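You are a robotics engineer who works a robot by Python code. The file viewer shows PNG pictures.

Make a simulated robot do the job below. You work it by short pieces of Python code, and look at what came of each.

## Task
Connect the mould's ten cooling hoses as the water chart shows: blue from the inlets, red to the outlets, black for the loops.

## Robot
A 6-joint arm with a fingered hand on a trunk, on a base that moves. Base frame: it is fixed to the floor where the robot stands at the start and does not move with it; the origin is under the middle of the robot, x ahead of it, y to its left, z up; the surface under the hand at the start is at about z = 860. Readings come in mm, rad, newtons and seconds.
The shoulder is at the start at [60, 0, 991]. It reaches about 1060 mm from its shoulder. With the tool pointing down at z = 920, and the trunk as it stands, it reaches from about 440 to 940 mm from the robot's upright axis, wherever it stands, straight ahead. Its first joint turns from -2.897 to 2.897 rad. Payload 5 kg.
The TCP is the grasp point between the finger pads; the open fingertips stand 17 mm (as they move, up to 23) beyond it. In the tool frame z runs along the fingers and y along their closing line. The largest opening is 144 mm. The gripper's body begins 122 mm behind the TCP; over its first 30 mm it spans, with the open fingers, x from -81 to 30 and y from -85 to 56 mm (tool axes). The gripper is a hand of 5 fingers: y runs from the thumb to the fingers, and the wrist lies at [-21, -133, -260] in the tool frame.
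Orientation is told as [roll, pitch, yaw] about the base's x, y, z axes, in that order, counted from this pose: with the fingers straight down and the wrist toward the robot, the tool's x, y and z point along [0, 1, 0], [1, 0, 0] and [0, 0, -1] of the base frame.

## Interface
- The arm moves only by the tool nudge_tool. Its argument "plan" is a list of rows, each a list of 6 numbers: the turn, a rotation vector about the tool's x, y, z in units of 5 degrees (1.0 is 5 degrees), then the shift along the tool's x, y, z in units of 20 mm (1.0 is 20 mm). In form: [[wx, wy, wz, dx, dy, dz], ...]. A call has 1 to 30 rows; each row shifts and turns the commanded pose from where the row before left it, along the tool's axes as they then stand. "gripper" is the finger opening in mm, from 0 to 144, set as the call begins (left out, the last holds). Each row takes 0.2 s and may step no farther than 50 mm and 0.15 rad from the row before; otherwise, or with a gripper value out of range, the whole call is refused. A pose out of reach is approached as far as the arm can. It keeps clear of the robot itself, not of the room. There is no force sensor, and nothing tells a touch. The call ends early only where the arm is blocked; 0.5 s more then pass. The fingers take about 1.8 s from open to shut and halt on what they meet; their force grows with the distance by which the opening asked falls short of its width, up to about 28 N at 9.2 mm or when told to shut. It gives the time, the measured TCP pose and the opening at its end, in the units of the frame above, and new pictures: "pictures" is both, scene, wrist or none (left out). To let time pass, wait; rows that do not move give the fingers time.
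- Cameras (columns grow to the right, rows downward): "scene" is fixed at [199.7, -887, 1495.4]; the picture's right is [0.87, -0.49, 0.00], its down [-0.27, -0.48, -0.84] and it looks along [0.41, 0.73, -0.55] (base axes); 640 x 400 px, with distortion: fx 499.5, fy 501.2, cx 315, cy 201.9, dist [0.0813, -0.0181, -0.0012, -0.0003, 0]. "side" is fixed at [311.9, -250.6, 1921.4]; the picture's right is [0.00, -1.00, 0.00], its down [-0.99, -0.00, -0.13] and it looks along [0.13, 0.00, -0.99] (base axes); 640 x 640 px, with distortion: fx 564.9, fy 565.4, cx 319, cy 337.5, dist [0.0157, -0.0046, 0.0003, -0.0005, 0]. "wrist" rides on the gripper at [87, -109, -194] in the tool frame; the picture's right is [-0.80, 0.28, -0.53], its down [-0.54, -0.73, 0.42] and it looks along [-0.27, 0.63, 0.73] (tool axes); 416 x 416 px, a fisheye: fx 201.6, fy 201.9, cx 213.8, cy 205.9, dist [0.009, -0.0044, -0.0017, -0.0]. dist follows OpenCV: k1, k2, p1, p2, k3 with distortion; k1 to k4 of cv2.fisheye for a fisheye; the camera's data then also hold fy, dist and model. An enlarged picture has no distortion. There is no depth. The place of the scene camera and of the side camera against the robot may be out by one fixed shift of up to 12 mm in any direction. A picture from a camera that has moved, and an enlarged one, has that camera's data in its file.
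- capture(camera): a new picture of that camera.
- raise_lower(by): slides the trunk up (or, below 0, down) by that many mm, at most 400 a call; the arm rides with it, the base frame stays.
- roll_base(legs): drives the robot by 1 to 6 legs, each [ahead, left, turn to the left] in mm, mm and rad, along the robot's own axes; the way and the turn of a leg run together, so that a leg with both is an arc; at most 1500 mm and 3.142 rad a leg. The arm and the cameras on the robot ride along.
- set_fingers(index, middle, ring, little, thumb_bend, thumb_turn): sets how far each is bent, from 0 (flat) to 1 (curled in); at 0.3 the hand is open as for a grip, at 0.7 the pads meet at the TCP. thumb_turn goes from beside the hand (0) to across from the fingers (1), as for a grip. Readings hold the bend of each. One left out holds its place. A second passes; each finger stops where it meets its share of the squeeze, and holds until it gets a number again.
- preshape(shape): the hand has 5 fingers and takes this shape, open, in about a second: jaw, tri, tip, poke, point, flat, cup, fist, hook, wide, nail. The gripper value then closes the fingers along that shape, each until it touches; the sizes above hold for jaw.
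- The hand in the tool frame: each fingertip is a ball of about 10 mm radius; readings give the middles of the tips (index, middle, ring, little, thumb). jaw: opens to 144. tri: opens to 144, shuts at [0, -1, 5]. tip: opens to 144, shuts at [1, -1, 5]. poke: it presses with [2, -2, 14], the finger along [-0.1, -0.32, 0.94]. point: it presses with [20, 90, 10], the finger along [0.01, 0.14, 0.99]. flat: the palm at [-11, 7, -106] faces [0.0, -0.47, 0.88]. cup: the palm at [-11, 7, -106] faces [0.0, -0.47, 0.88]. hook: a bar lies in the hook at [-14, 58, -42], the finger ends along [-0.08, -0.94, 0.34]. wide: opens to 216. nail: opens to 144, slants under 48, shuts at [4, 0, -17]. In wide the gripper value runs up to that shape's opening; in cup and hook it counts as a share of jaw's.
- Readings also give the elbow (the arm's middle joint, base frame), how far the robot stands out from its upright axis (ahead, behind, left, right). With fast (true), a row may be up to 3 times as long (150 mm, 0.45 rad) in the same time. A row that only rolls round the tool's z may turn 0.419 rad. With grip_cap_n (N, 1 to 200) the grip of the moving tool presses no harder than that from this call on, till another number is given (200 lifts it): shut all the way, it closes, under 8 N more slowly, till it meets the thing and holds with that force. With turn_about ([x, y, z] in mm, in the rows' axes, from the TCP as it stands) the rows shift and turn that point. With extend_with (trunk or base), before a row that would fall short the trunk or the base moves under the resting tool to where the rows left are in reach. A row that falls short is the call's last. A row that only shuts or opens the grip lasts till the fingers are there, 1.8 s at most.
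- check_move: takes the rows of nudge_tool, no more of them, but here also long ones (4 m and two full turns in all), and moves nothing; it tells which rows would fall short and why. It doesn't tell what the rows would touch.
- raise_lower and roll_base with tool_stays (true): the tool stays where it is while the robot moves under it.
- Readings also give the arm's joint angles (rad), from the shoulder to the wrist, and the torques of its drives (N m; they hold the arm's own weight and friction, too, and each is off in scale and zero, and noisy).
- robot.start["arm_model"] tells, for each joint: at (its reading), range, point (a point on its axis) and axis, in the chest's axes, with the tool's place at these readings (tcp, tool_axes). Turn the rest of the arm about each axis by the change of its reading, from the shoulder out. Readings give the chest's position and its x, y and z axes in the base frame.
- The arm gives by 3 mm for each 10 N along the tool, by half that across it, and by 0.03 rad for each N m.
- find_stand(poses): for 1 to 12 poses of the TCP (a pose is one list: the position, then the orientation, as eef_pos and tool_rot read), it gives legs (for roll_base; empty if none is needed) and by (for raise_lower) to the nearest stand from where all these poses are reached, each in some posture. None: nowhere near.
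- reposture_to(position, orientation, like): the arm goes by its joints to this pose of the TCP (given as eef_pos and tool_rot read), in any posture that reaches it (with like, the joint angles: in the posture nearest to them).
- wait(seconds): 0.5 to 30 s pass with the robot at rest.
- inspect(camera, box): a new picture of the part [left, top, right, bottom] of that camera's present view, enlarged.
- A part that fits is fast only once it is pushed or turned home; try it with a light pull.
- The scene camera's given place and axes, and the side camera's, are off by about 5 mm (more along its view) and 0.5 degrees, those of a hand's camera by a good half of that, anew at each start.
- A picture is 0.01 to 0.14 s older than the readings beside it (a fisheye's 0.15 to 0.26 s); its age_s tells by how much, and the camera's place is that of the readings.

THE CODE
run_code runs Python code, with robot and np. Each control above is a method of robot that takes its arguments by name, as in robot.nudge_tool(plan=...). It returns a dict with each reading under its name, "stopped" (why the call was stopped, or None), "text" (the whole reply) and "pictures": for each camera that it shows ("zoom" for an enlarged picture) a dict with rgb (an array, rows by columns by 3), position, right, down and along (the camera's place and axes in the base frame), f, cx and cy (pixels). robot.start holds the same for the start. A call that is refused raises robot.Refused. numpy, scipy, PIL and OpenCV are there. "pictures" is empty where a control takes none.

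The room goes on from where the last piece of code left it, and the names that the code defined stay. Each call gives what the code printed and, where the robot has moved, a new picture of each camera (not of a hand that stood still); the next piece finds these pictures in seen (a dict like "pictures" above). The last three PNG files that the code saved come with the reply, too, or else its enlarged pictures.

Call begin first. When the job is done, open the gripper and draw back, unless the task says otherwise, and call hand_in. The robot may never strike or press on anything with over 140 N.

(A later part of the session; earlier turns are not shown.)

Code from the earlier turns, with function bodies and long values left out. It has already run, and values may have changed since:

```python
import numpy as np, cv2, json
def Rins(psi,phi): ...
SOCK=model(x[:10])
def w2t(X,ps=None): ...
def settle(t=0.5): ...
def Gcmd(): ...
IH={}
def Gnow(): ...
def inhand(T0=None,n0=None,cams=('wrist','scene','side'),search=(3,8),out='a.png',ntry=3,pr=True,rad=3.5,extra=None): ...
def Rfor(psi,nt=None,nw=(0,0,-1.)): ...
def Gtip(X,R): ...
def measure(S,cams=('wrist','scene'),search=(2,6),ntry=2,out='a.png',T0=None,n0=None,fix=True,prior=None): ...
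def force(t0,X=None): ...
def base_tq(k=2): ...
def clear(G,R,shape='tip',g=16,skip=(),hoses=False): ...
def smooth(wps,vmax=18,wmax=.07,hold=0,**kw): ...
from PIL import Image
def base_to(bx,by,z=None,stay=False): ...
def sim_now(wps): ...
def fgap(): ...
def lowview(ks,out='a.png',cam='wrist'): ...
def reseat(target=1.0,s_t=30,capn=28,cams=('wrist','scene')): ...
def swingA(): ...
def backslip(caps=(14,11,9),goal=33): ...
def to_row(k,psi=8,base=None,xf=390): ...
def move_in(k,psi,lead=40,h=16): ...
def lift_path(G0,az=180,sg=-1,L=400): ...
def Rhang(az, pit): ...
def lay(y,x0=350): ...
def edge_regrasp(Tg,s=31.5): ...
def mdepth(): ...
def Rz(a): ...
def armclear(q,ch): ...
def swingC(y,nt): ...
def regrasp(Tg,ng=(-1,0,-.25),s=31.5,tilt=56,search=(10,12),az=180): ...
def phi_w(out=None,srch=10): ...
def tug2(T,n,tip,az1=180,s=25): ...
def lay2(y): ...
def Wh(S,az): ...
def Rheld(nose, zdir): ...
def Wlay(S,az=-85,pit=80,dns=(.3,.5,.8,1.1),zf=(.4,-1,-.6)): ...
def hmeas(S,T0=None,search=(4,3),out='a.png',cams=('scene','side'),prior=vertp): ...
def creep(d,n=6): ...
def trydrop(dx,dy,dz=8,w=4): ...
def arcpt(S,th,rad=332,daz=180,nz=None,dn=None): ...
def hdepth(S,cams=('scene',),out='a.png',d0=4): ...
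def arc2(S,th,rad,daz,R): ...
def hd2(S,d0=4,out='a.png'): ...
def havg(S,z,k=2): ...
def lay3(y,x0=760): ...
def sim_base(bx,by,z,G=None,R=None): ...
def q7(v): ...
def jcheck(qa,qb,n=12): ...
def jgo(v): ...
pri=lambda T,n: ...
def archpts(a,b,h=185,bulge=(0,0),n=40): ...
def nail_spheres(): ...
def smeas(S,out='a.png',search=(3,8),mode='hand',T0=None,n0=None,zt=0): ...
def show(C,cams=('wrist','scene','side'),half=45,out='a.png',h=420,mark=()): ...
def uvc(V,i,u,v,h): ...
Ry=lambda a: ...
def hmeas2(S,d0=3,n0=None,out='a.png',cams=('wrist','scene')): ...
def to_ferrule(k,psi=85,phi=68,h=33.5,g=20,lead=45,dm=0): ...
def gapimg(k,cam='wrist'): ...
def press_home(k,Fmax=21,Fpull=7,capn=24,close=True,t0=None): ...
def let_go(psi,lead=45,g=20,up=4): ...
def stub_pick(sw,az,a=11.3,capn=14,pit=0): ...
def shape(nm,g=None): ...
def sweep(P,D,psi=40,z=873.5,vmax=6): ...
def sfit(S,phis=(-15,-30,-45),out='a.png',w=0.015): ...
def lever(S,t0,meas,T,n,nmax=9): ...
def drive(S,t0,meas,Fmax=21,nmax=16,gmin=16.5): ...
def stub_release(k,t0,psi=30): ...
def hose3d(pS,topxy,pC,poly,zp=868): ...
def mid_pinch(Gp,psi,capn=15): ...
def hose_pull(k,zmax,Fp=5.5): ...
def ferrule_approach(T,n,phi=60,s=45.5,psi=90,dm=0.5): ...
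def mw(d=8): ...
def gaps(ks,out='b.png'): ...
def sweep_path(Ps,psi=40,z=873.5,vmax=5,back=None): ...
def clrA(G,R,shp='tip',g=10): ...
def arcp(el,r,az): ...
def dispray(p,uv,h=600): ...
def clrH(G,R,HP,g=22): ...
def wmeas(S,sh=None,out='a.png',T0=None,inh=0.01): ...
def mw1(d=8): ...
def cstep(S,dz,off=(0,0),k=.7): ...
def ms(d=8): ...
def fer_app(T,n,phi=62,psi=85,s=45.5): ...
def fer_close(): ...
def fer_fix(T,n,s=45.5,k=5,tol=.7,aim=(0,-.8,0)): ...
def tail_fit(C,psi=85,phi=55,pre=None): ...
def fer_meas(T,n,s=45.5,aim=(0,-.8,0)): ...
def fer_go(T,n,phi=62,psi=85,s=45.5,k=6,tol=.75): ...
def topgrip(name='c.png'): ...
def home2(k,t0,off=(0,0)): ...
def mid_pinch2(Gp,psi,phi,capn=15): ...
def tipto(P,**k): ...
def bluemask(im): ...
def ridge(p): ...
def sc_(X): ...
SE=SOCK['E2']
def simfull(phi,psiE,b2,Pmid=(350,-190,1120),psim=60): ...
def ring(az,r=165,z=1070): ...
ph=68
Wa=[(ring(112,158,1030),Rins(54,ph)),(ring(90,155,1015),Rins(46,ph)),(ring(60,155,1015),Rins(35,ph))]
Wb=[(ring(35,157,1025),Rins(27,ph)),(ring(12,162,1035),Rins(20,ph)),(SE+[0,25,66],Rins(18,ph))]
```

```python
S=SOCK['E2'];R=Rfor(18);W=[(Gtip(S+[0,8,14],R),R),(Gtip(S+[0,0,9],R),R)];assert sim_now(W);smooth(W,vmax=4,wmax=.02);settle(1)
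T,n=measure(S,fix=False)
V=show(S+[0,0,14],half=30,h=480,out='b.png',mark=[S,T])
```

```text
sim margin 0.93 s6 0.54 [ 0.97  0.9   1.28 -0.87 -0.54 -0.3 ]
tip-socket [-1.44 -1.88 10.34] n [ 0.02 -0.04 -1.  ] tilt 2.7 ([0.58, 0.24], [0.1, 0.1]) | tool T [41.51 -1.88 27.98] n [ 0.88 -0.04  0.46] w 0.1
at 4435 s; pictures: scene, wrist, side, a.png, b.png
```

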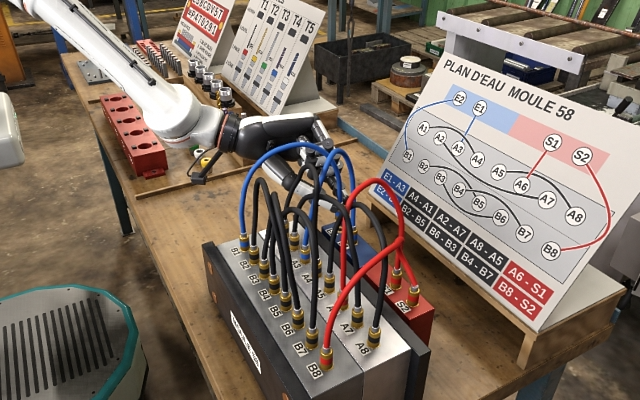

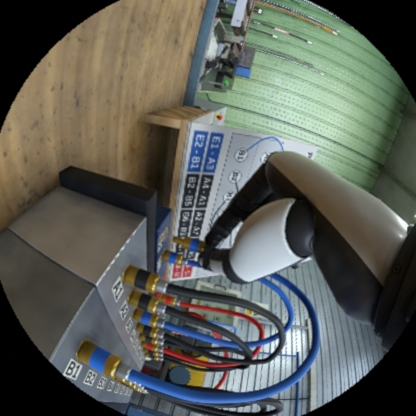

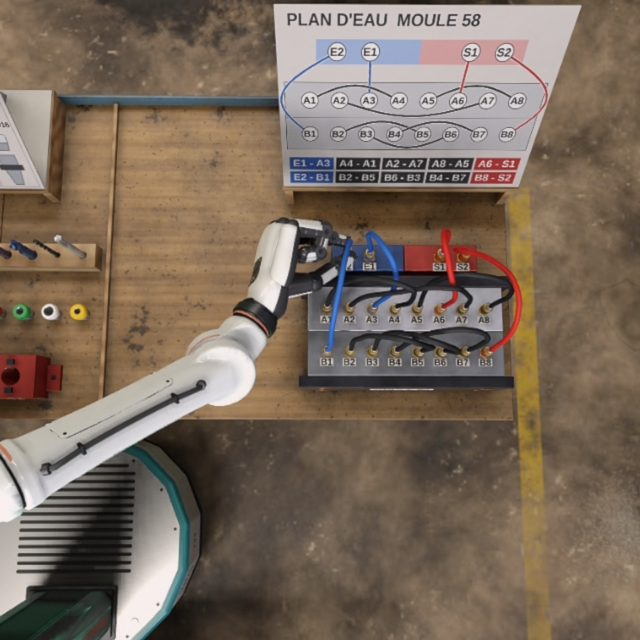

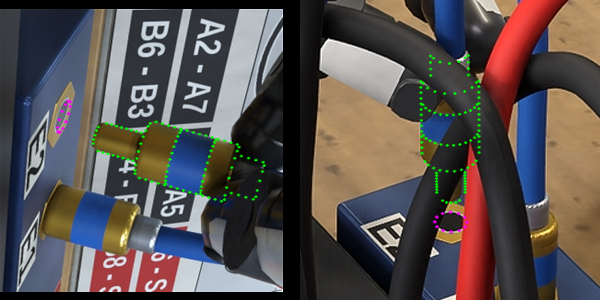

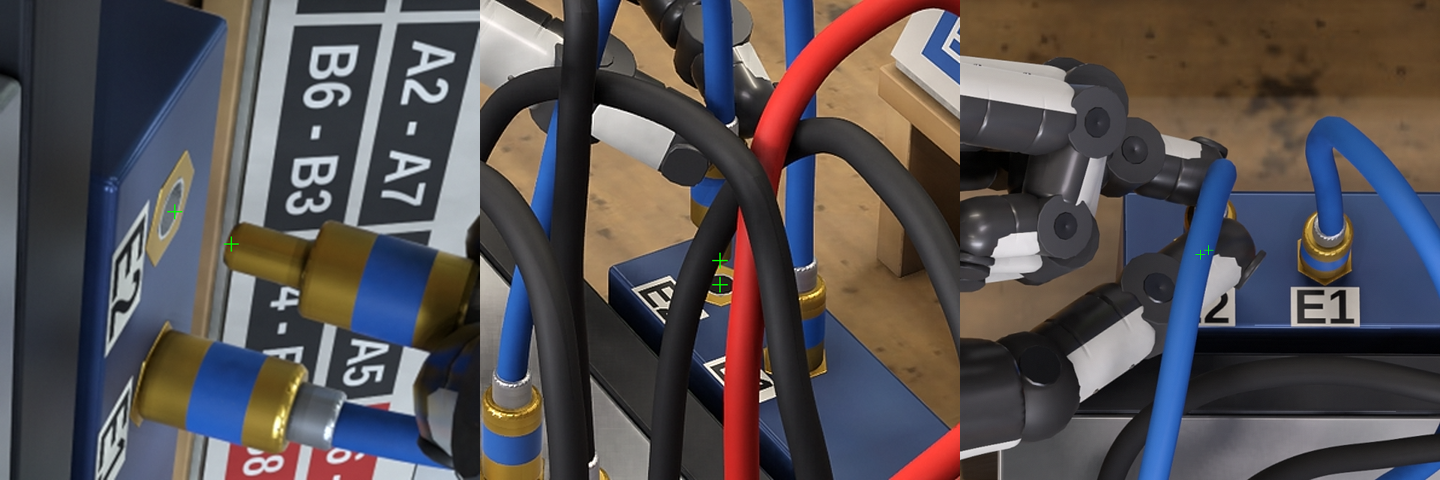

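```python
T2,n2,sh=wmeas(S,out='c.png');print('sh',sh)
Tm=0.5*(T+T2)
creep(S+[0,0,3]-Tm,n=6);settle(1)
T,n=measure(S,fix=False,T0=S+[0,0,3])
T2,n2,sh=wmeas(S,out='c.png');print('sh',sh)
V=show(S+[0,0,8],half=16,h=480,out='b.png',cams=('wrist','scene'),mark=[S,T])
```

```text
no sockets seen by wrist
tip-S [-1.9 -1.5 10.5] lean [-0.02  0.05] [0.58] gap 27.1
sh [0. 0. 0.]
tip-socket [0.66 0.96 3.46] n [-0.   -0.02 -1.  ] tilt 1.0 ([0.57, 0.2], [0.1, 0.1]) | tool T [40.61 -2.36 27.9 ] n [ 0.9  -0.05  0.44] w 0.1
no sockets seen by wrist
tip-S [0.1 1.7 3.8] lean [-0.02  0.04] [0.56] gap 27.1
sh [0. 0. 0.]
at 4438 s; pictures: scene, wrist, side, a.png, c.png, b.png
```

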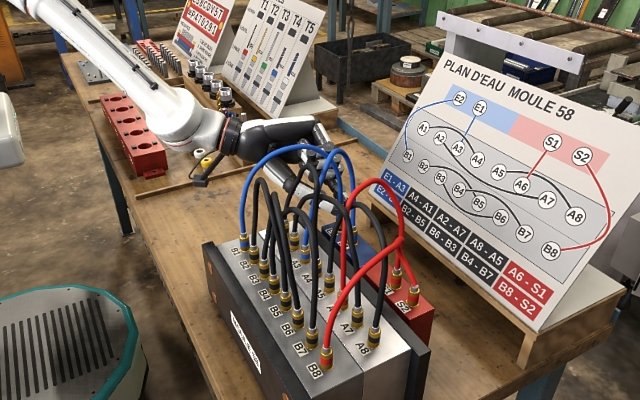

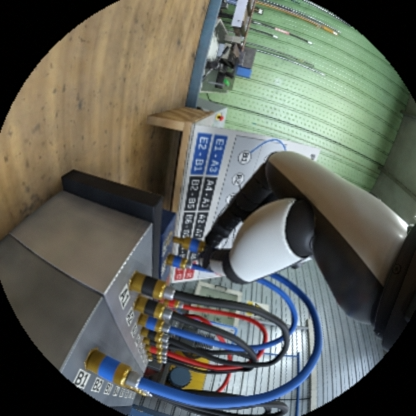

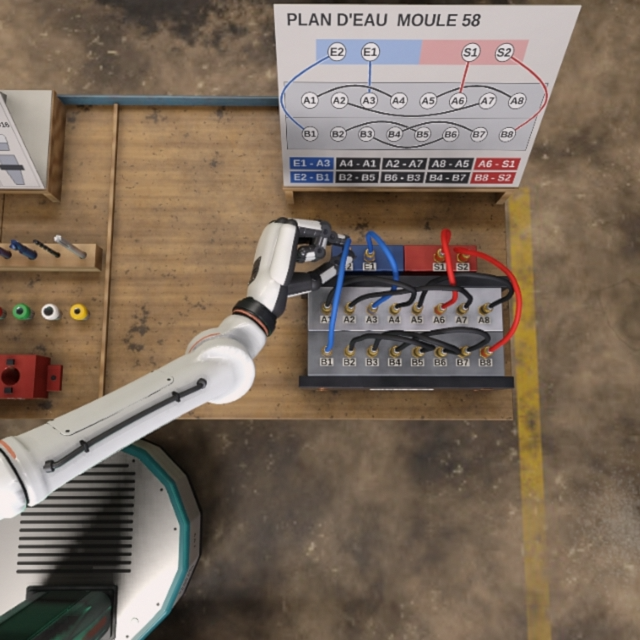

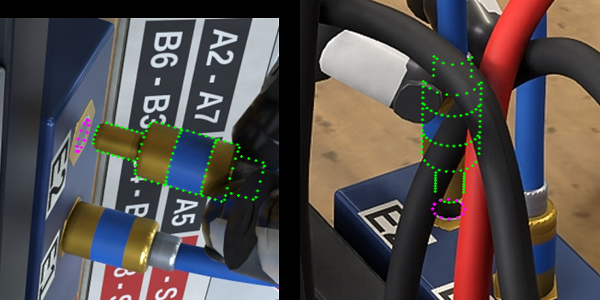

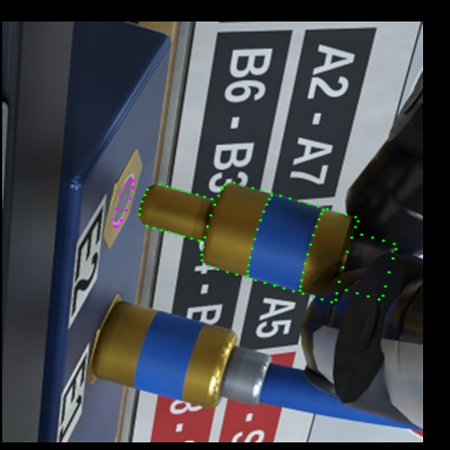

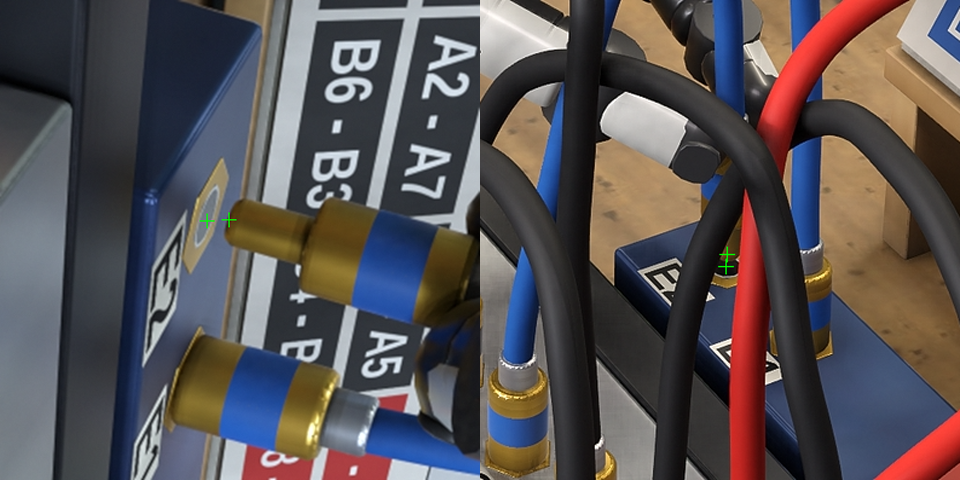

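```python
t0=base_tq()
creep([-0.2,-0.3,-3.5],n=4);settle(.6);print(np.round(force(t0),1),Gnow()-S)
creep([0,0,-3.3],n=4);settle(.6);print(np.round(force(t0),1),Gnow()-S,fgap())
T,n=measure(S,fix=False,T0=S+[0,0,-3])
V=show(S+[0,0,8],half=16,h=480,out='b.png',cams=('wrist','scene'))
```

```text
[-0.7  0.3  0.5] [-2.13  3.07 45.61]
[-0.6  0.2  0.1] [-1.43  3.77 43.31] 27.142586464815768
tip-socket [ 0.8   0.81 -2.18] n [ 0.01 -0.05 -1.  ] tilt 2.7 ([0.55, 0.2], [0.7, 0.7]) | tool T [40.16 -2.99 28.21] n [ 0.88 -0.04  0.47] w 0.1
at 4442 s; pictures: scene, wrist, side, a.png, b.png
```

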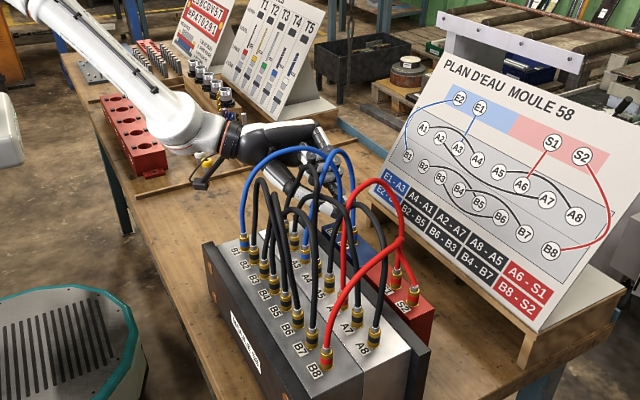

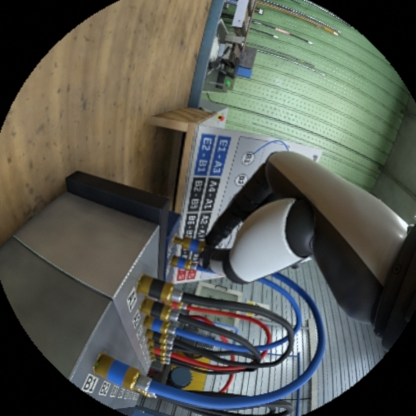

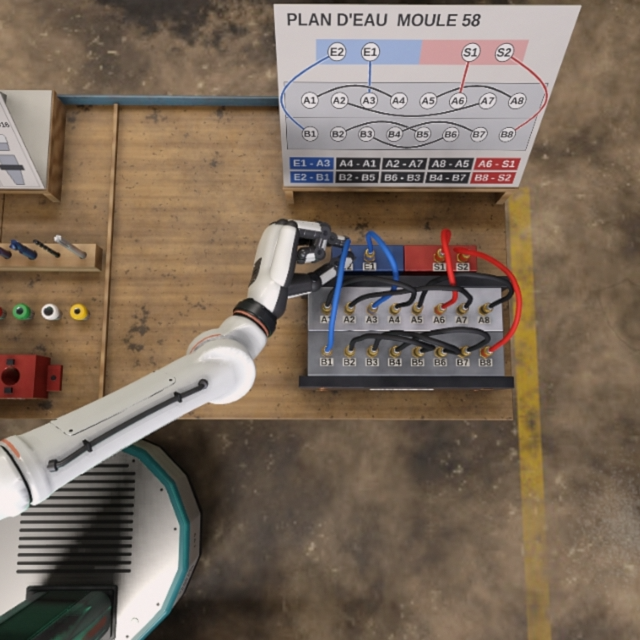

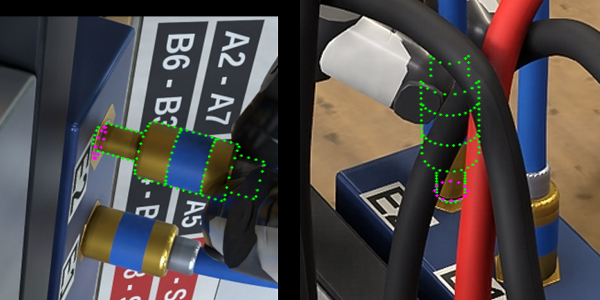

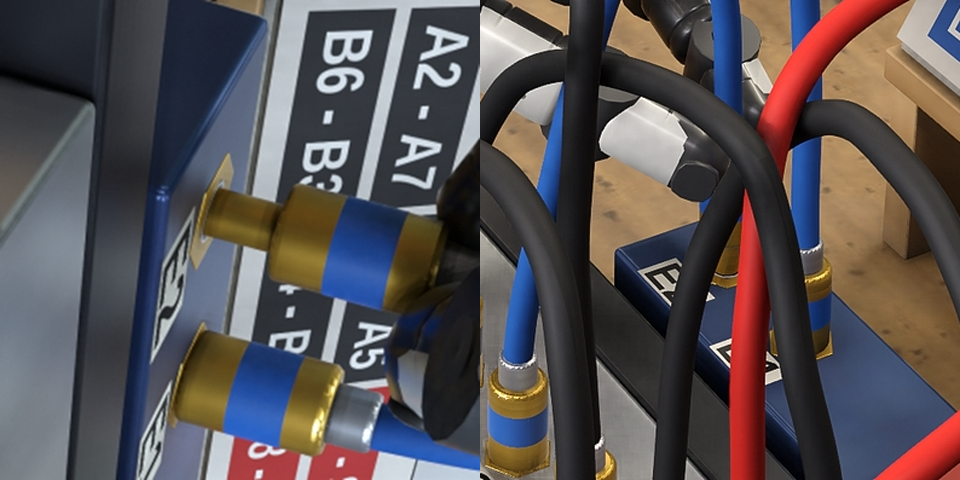

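```python
for i in range(3):
    F=cstep(S,-1.7,off=(-1.4,1.6),k=.4)
    if F[2]>7: break
T,n=measure(S,fix=False,T0=S+[0,0,-6]);topgrip()
V=show(S+[0,0,14],half=20,h=480,out='b.png',cams=('wrist','scene'))
```

```text
F [3.4 1.6 5.6] G [-1.   5.2 39.2] gap 24.7
F [1.7 2.6 4.1] G [-1.4  4.  38.3] gap 24.7
F [3.6 1.1 4.7] G [-0.2  1.7 37.3] gap 24.7
tip-socket [ 0.71  0.76 -7.08] n [ 0.08 -0.12 -0.99] tilt 8.2 ([0.47, 0.2], [0.6, 0.6]) | tool T [43.07 -3.3  25.9 ] n [ 0.84 -0.01  0.55] w 0.1
at 4446 s; pictures: scene, wrist, side, a.png, c.png, b.png
```

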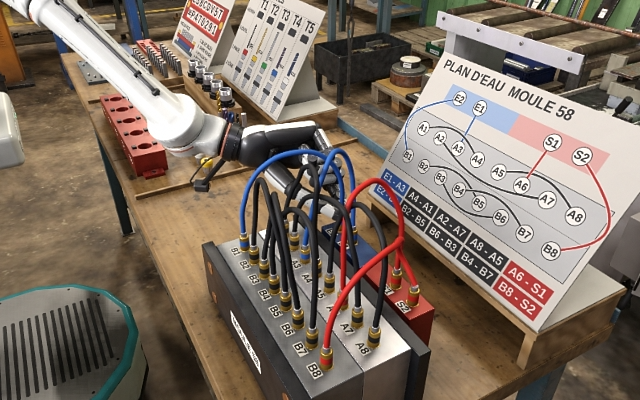

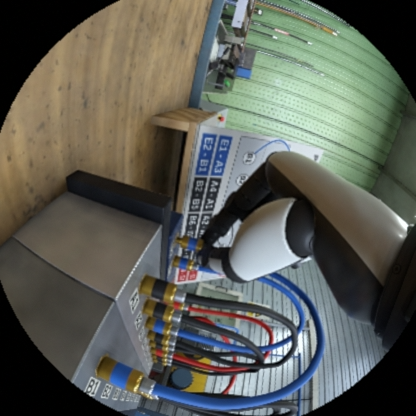

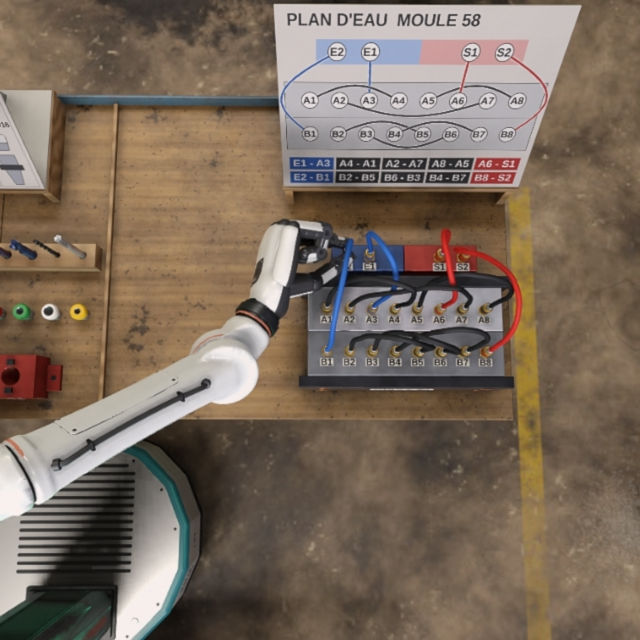

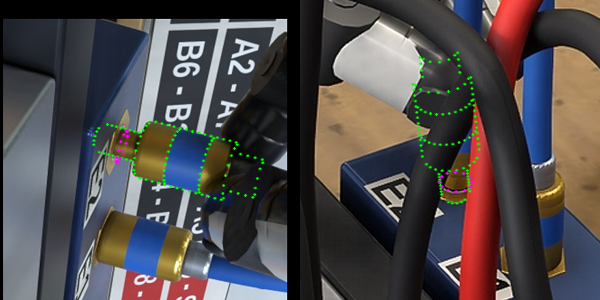

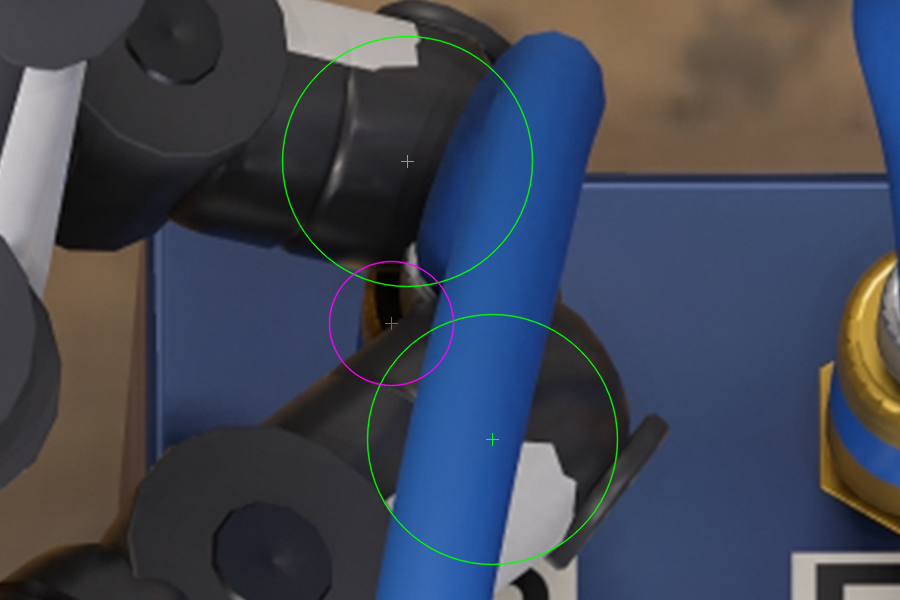

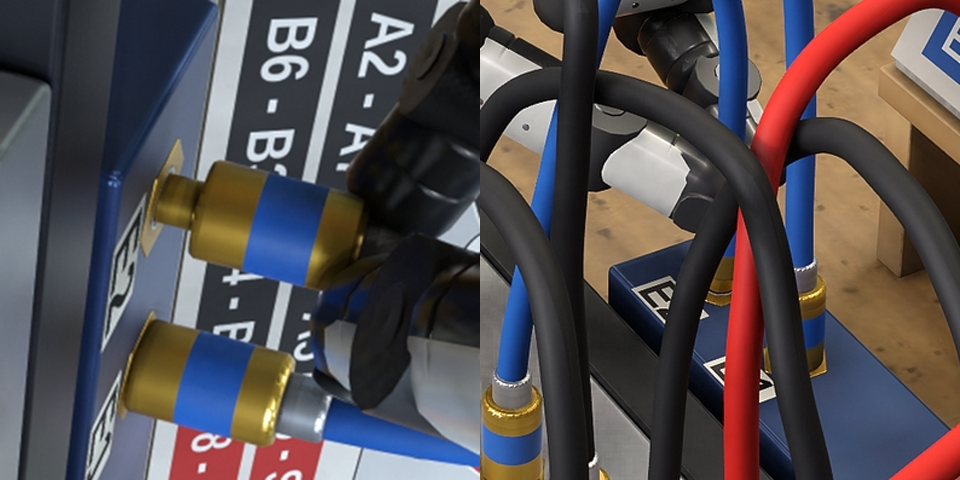

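```python
ok=home2('E2',t0,off=(-0.9,1.8));print(ok)
V=show(S+[0,0,14],half=20,h=480,out='b.png',cams=('wrist','scene'))
```

```text
F [3.7 1.5 6.7] G [-1.4  2.9 37.4] gap 24.7
F [2.4 1.9 8.6] G [ 0.9  2.1 36.9] gap 24.7
F [5.  0.3 8.7] G [-0.   1.6 36.2] gap 24.7
F [ 4.1  1.3 10.5] G [ 0.1  1.3 35.9] gap 24.7
F [ 5.5  0.8 12.4] G [-0.2  3.5 34.1] gap 24.7
F [ 4.9  1.9 14.6] G [-0.3  3.2 33.7] gap 24.7
F [ 5.4  1.8 15. ] G [-0.5  1.2 34.4] gap 24.7
F [ 3.5  2.9 14.4] G [-0.9  1.7 28.7] gap 24.7
F [ 3.2  2.9 16.3] G [-1.   1.8 28.5] gap 24.7
20/28.1/g25 23/29.0/g25 UP 19/29.3/g25 14/30.0/g25 11/30.5/g24 6/31.6/g23 3/31.8/g23 0/30.8/g23 -3/30.7/g25 -6/30.6/g24 -8/31.0/g24
True
at 4470 s; pictures: scene, wrist, side, a.png, b.png
```

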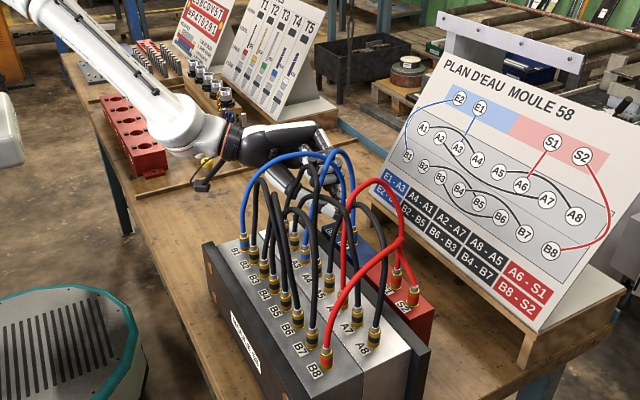

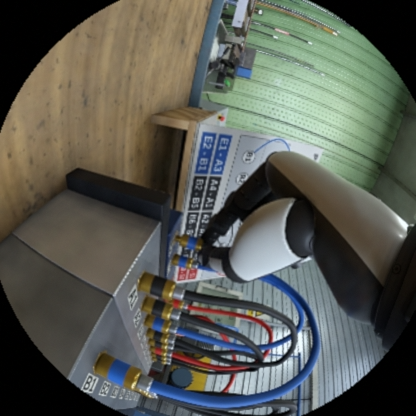

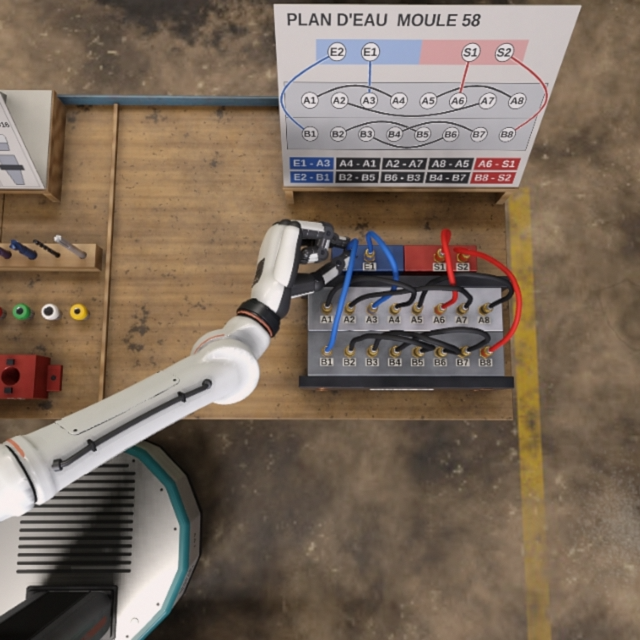

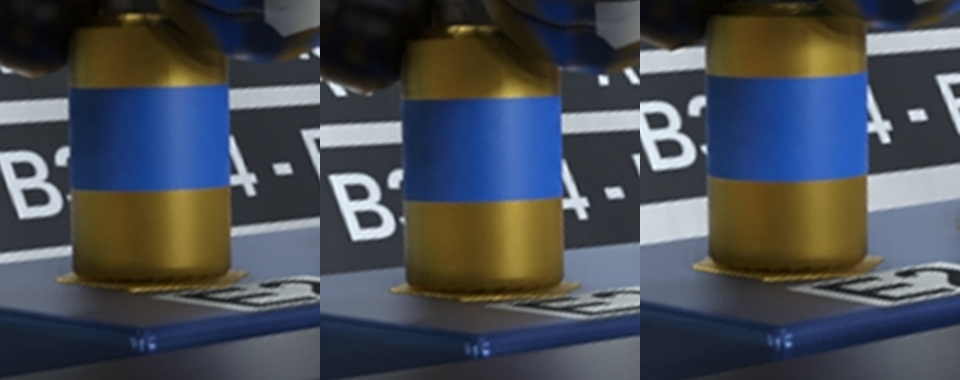

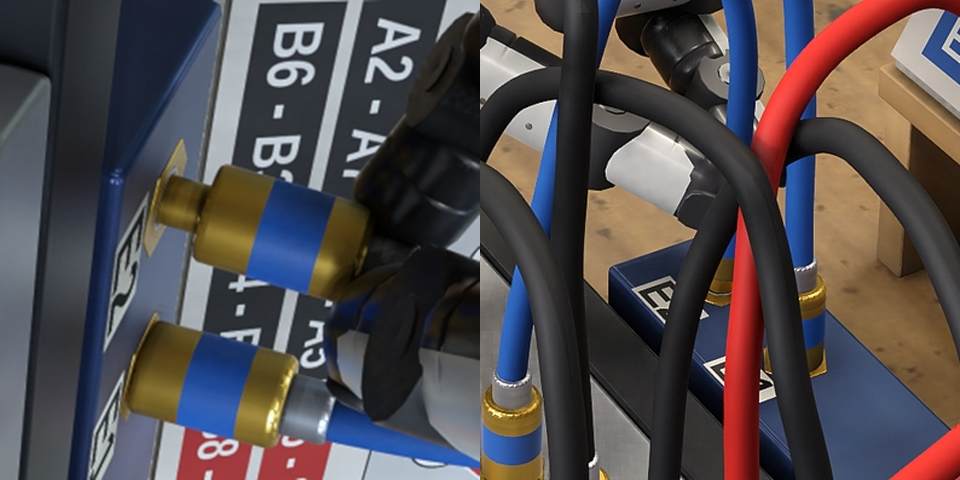

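```python
settle(1);print('F',np.round(force(t0),1),'G',Gnow()-S,'cmd',Gcmd()-S,fgap())
Image.fromarray(gapimg('E2')).save('a.png');topgrip()
```

```text
F [ 1.2  2.5 -0.2] G [-0.13 -0.15 38.36] cmd [-2.51 -1.43 38.1 ] 25.469393396781165
at 4471 s; pictures: scene, wrist, side, a.png, c.png
```

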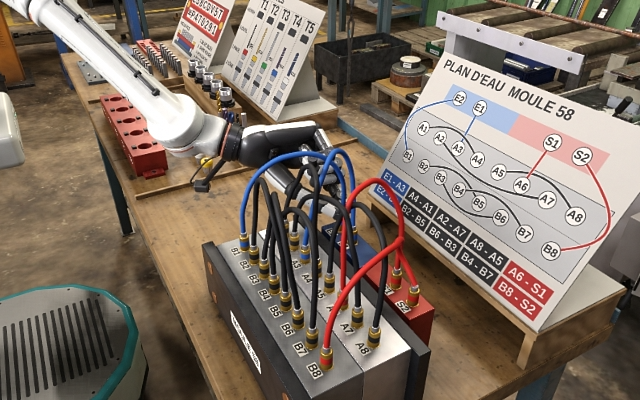

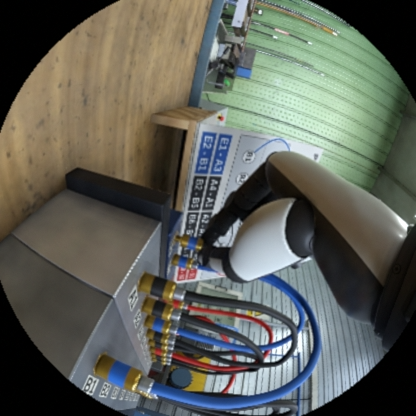

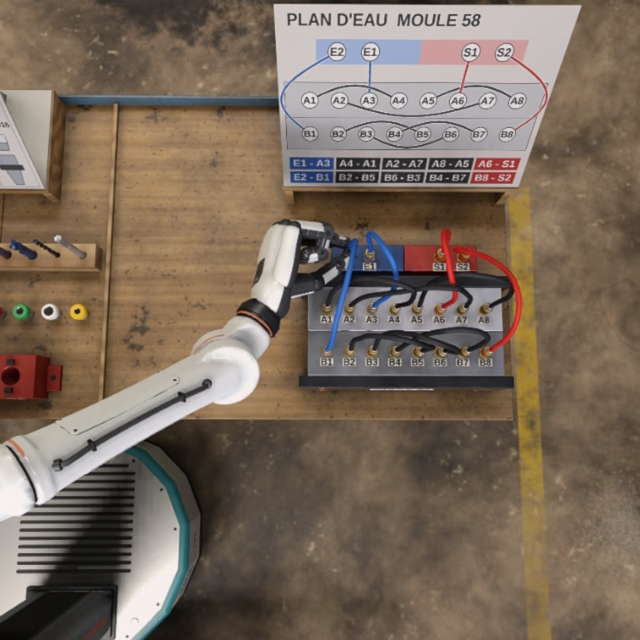

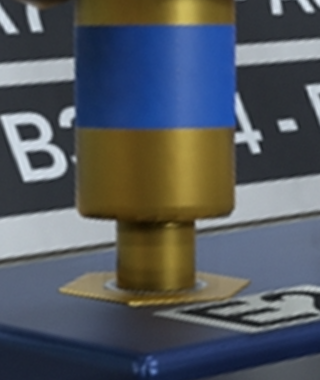

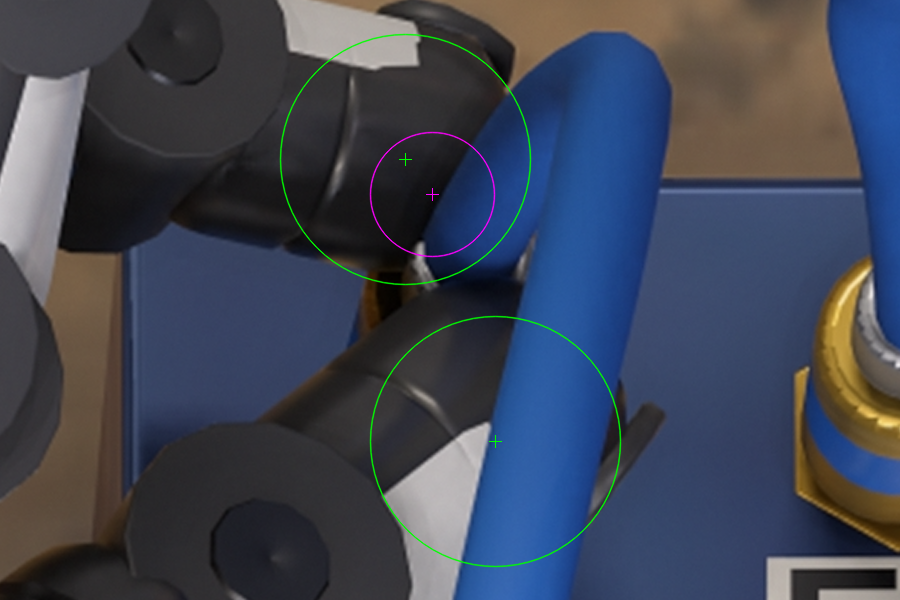

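```python
IH['T']=w2t(S+[0,0,20])
def vstep(dz,off=None,k=.3,t=.4):
    e=np.zeros(2) if off is None else (S+np.r_[off,0]-Gnow())[:2]*k
    creep([e[0],e[1],dz],n=2);settle(t);F=force(t0);print('F',np.round(F,1),'G',np.round(Gnow()-S,1),'cmdz %.1f'%(Gcmd()-S)[2],'gap %.1f'%fgap());return F
creep([-0.5,1.6,0],n=3);settle(.5)
for i in range(16):
    F=vstep(-2.5,off=(-0.9,1.8),t=.5)
    if F[2]>27 or fgap()<21: break
Image.fromarray(gapimg('E2')).save('a.png');topgrip()
```

```text
F [1.3 2.4 3.6] G [-0.1  3.1 38.5] cmdz 35.6 gap 23.7
F [2.3 2.6 5.9] G [-1.   2.7 38.6] cmdz 33.1 gap 24.5
F [1.9 2.7 8.2] G [ 0.8  1.5 37.9] cmdz 30.6 gap 24.5
F [ 3.8  2.2 10.6] G [ 0.5  1.3 37.5] cmdz 28.1 gap 24.5
F [ 3.7  2.8 12.9] G [-1.3  3.4 37. ] cmdz 25.6 gap 24.5
F [ 2.9  3.7 14.5] G [-0.6  1.9 35.7] cmdz 23.1 gap 24.5
F [ 4.2  2.9 16.5] G [-0.5  2.2 35.3] cmdz 20.6 gap 24.5
F [ 3.9  4.4 19.5] G [-0.9  1.8 34.1] cmdz 18.1 gap 24.6
F [ 4.2  4.4 22.2] G [-0.8  1.9 35.3] cmdz 15.6 gap 24.6
F [ 4.   4.8 23.6] G [-0.8  1.9 35.1] cmdz 13.1 gap 24.6
F [ 4.9  3.7 26. ] G [ 0.1  3.2 34.5] cmdz 10.6 gap 25.4
F [ 4.6  5.5 28.3] G [-0.1  3.2 34.4] cmdz 8.1 gap 25.5
at 4485 s; pictures: scene, wrist, side, a.png, c.png
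```

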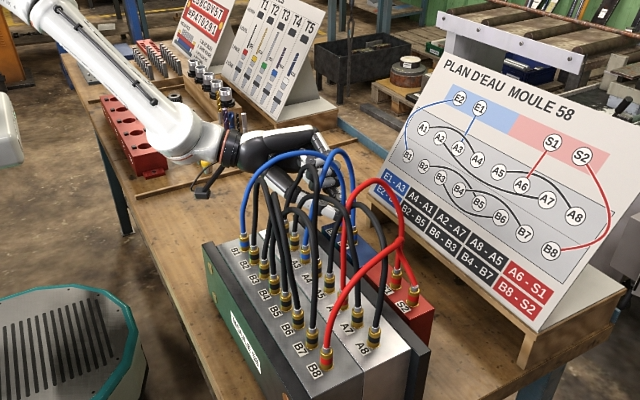

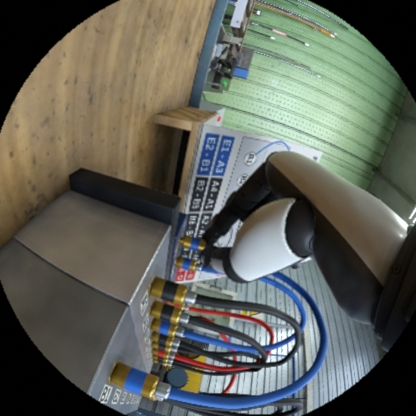

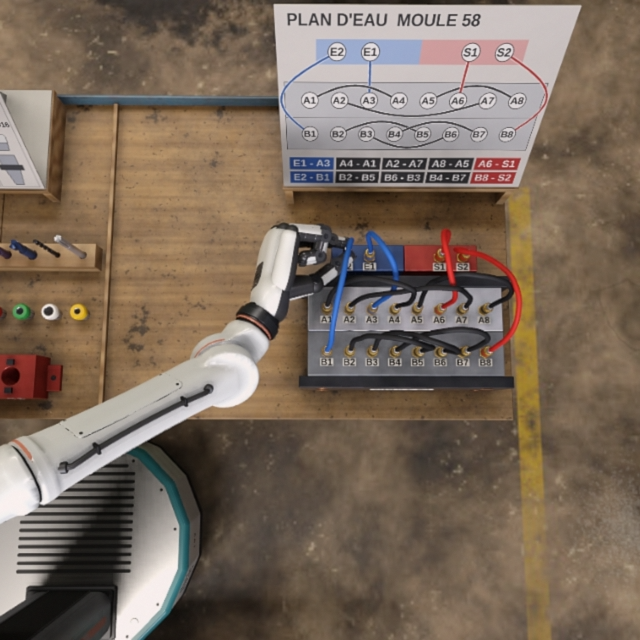

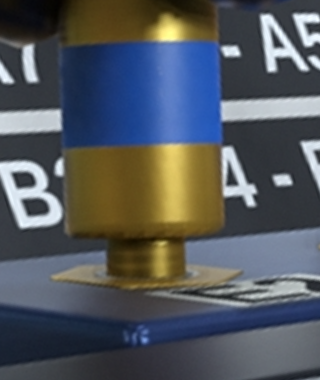

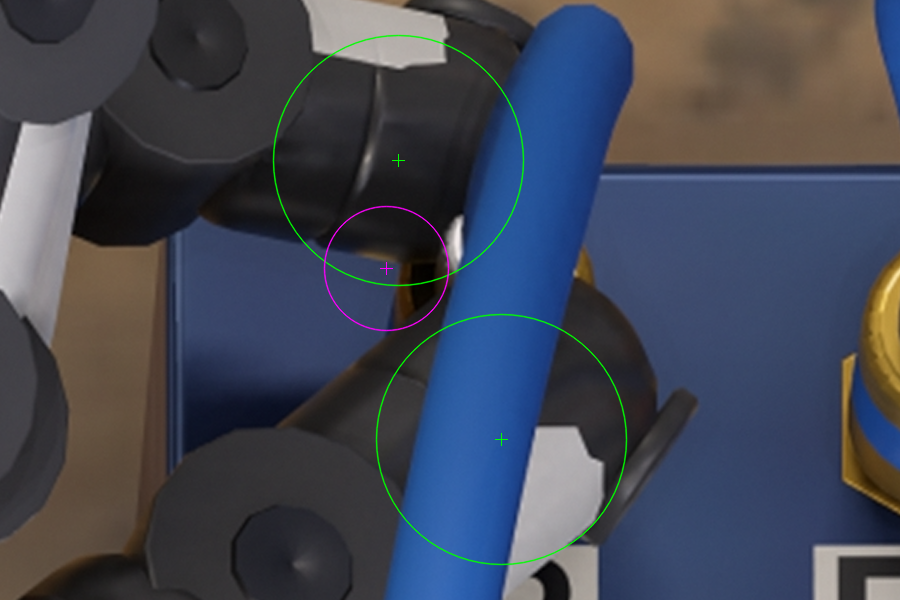

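```python
creep([0,0,6],n=3);settle(.4)
for d in ((-1.3,-1.3),(0.8,-0.9),(1.3,1.3),(-1.3,1.3),(-1.3,-1.0),(1.0,-0.4)):
    creep([d[0],d[1],0],n=3);F=vstep(0,t=.5)
    if Gnow()[2]-S[2]<31.8: break
Image.fromarray(gapimg('E2')).save('a.png');topgrip()
```

```text
Traceback (most recent call last):
  File "code543", line 1, in <module>
    creep([0,0,6],n=3);settle(.4)
                       ~~~~~~^^^^
  File "code18", line 2, in settle
    def settle(t=0.5): return upd(robot.wait(seconds=t))
                                  ~~~~~~~~~~^^^^^^^^^^^
Refused: 0.4 is not a number from 0.5 to 30
at 4485 s; pictures: scene, wrist, side
```

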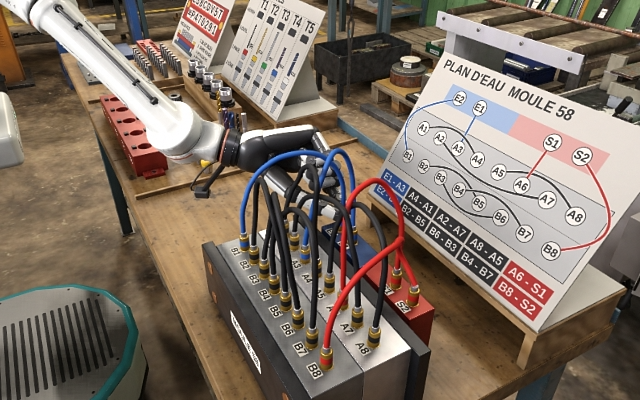

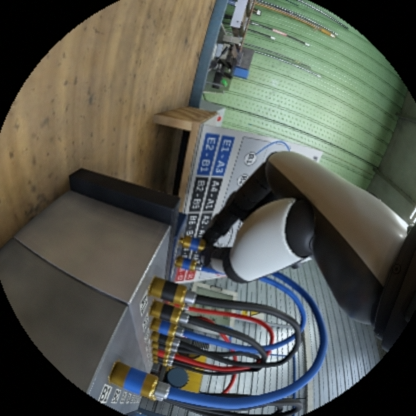

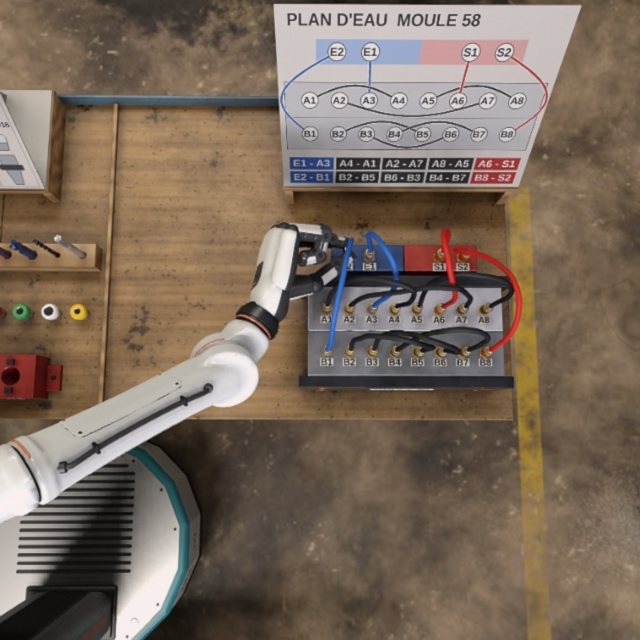

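```python
F=vstep(0,t=.5)
for d in ((-1.3,-1.3),(0.8,-0.9),(1.3,1.3),(-1.3,1.3),(-1.3,-1.0),(1.0,-0.4)):
    if Gnow()[2]-S[2]<31.8: break
    creep([d[0],d[1],0],n=3);F=vstep(0,t=.5)
Image.fromarray(gapimg('E2')).save('a.png');topgrip()
```

```text
F [ 3.6  5.2 23.2] G [-0.3  3.4 34.5] cmdz 14.1 gap 25.6
F [ 4.4  6.6 22.6] G [-0.3  2.8 34.6] cmdz 14.1 gap 26.0
F [ 5.4  5.5 22.2] G [ 0.2  1.6 33.9] cmdz 14.1 gap 26.0
F [ 2.7  5.6 21.1] G [ 0.5  1.7 33.7] cmdz 14.1 gap 26.0
F [ 3.9  4.7 18.4] G [-0.   3.2 31.8] cmdz 14.1 gap 26.0
at 4494 s; pictures: scene, wrist, side, a.png, c.png
```

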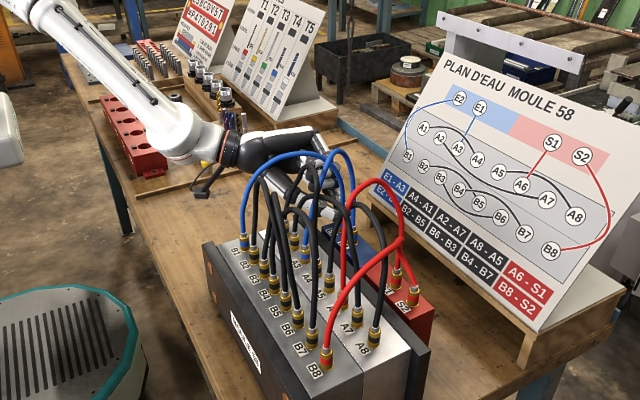

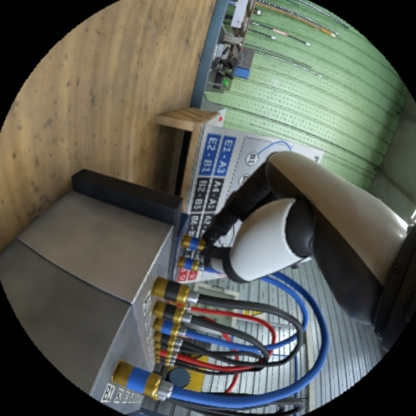

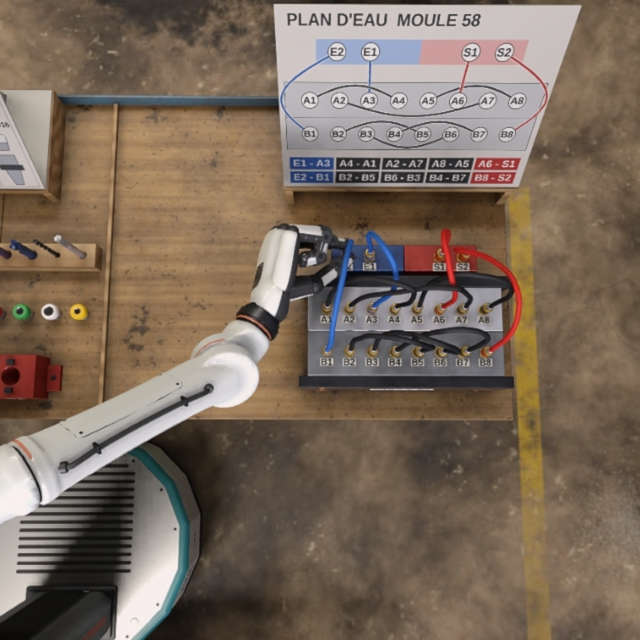

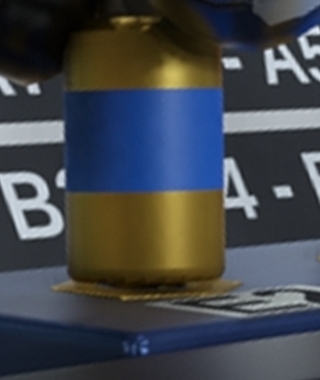

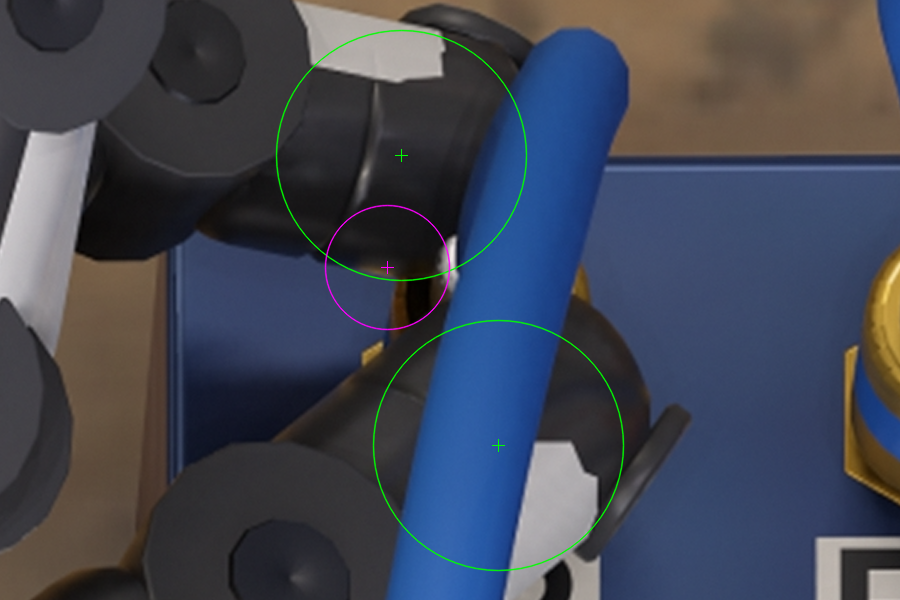

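```python
ims=[gapimg('E2')]
for d in ((-0.6,1.2,-2),(0.9,0.8,-2),(-0.6,-0.9,-2),(-0.6,0.9,-2),(0.6,-0.3,-1.5)):
    creep(d,n=3);F=vstep(0,t=.5);ims.append(gapimg('E2'))
    if F[2]>28: break
Image.fromarray(np.hstack([i[120:340] for i in ims])).save('a.png')
```

```text
F [ 4.9  2.2 20.3] G [-0.7  2.7 31.8] cmdz 12.1 gap 26.0
F [ 2.6  2.3 22.8] G [-0.5  2.9 31.5] cmdz 10.1 gap 26.0
F [ 3.9  3.  24.8] G [-0.4  2.7 31.3] cmdz 8.1 gap 25.7
F [ 4.1  2.5 26. ] G [-2.1  3.1 29.8] cmdz 6.1 gap 25.7
F [ 4.   4.5 29.1] G [-1.1  3.4 30.3] cmdz 4.6 gap 23.9
at 4503 s; pictures: scene, wrist, side, a.png
```

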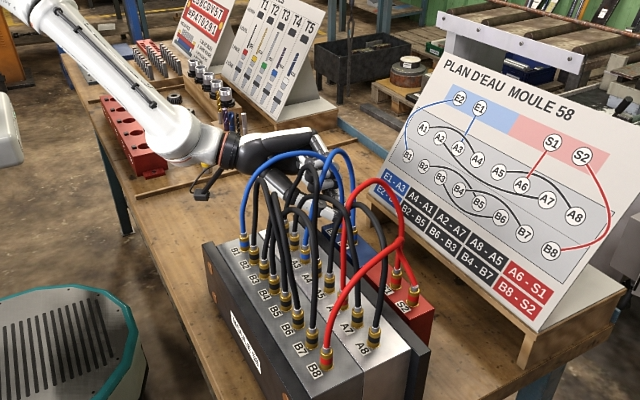

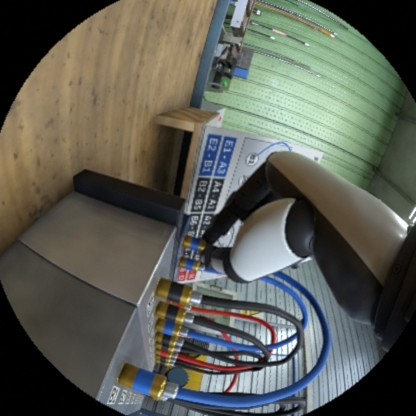

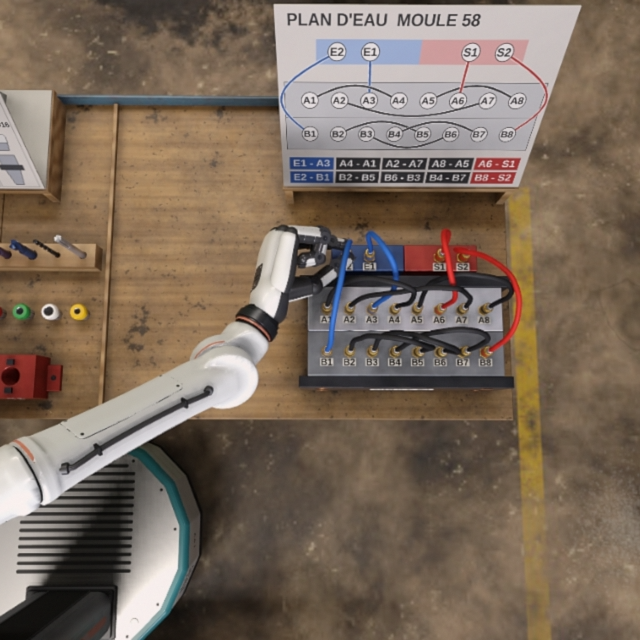

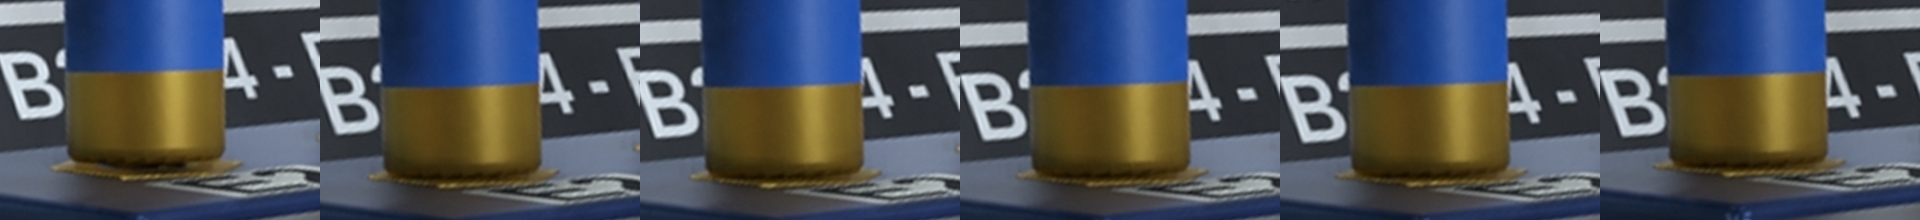

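```python
ims=[]
for i in range(6): F=vstep(4,off=(-0.9,2.0),k=.2,t=.5)
for i in range(8):
    if F[2]<-5.5: break
    F=vstep(1.5,off=(-0.9,2.0),k=.2,t=.7)
settle(2);print(np.round(force(t0),1),Gnow()-S,Gcmd()-S)
Image.fromarray(gapimg('E2')).save('a.png');topgrip()
```

```text
F [ 3.1  4.1 24.8] G [-1.2  3.4 30.5] cmdz 8.6 gap 23.9
F [ 3.2  4.7 20.6] G [-1.3  3.2 30.8] cmdz 12.6 gap 23.9
F [ 2.8  5.3 16.1] G [-0.9  3.1 30.6] cmdz 16.6 gap 24.5
F [ 2.5  4.2 11.1] G [-0.5  3.2 31.1] cmdz 20.6 gap 24.5
F [3.4 5.  7.7] G [-0.7  2.2 30.9] cmdz 24.6 gap 24.7
F [5.1 2.1 2.5] G [-0.5  3.6 31.4] cmdz 28.6 gap 24.7
F [2.9 3.9 2.7] G [-0.4  3.4 31.6] cmdz 30.1 gap 24.7
F [3.6 3.8 0. ] G [-1.4  1.1 32. ] cmdz 31.6 gap 24.6
F [ 2.5  3.8 -0.9] G [-2.5  1.  31. ] cmdz 33.1 gap 25.6
F [ 2.9  2.  -2.8] G [-2.6  1.7 31.2] cmdz 34.6 gap 24.7
F [ 2.   1.3 -4.4] G [-0.9  1.9 31.4] cmdz 36.1 gap 24.7
F [ 0.5  3.1 -5.3] G [-2.7  2.4 32.1] cmdz 37.6 gap 24.7
F [-0.1  3.  -5.9] G [-2.7  2.3 32.6] cmdz 39.1 gap 24.7
[-0.5  3.7 -6.1] [-1.75  2.85 33.09] [-4.55 -1.23 39.1 ]
at 4520 s; pictures: scene, wrist, side, a.png, c.png
```

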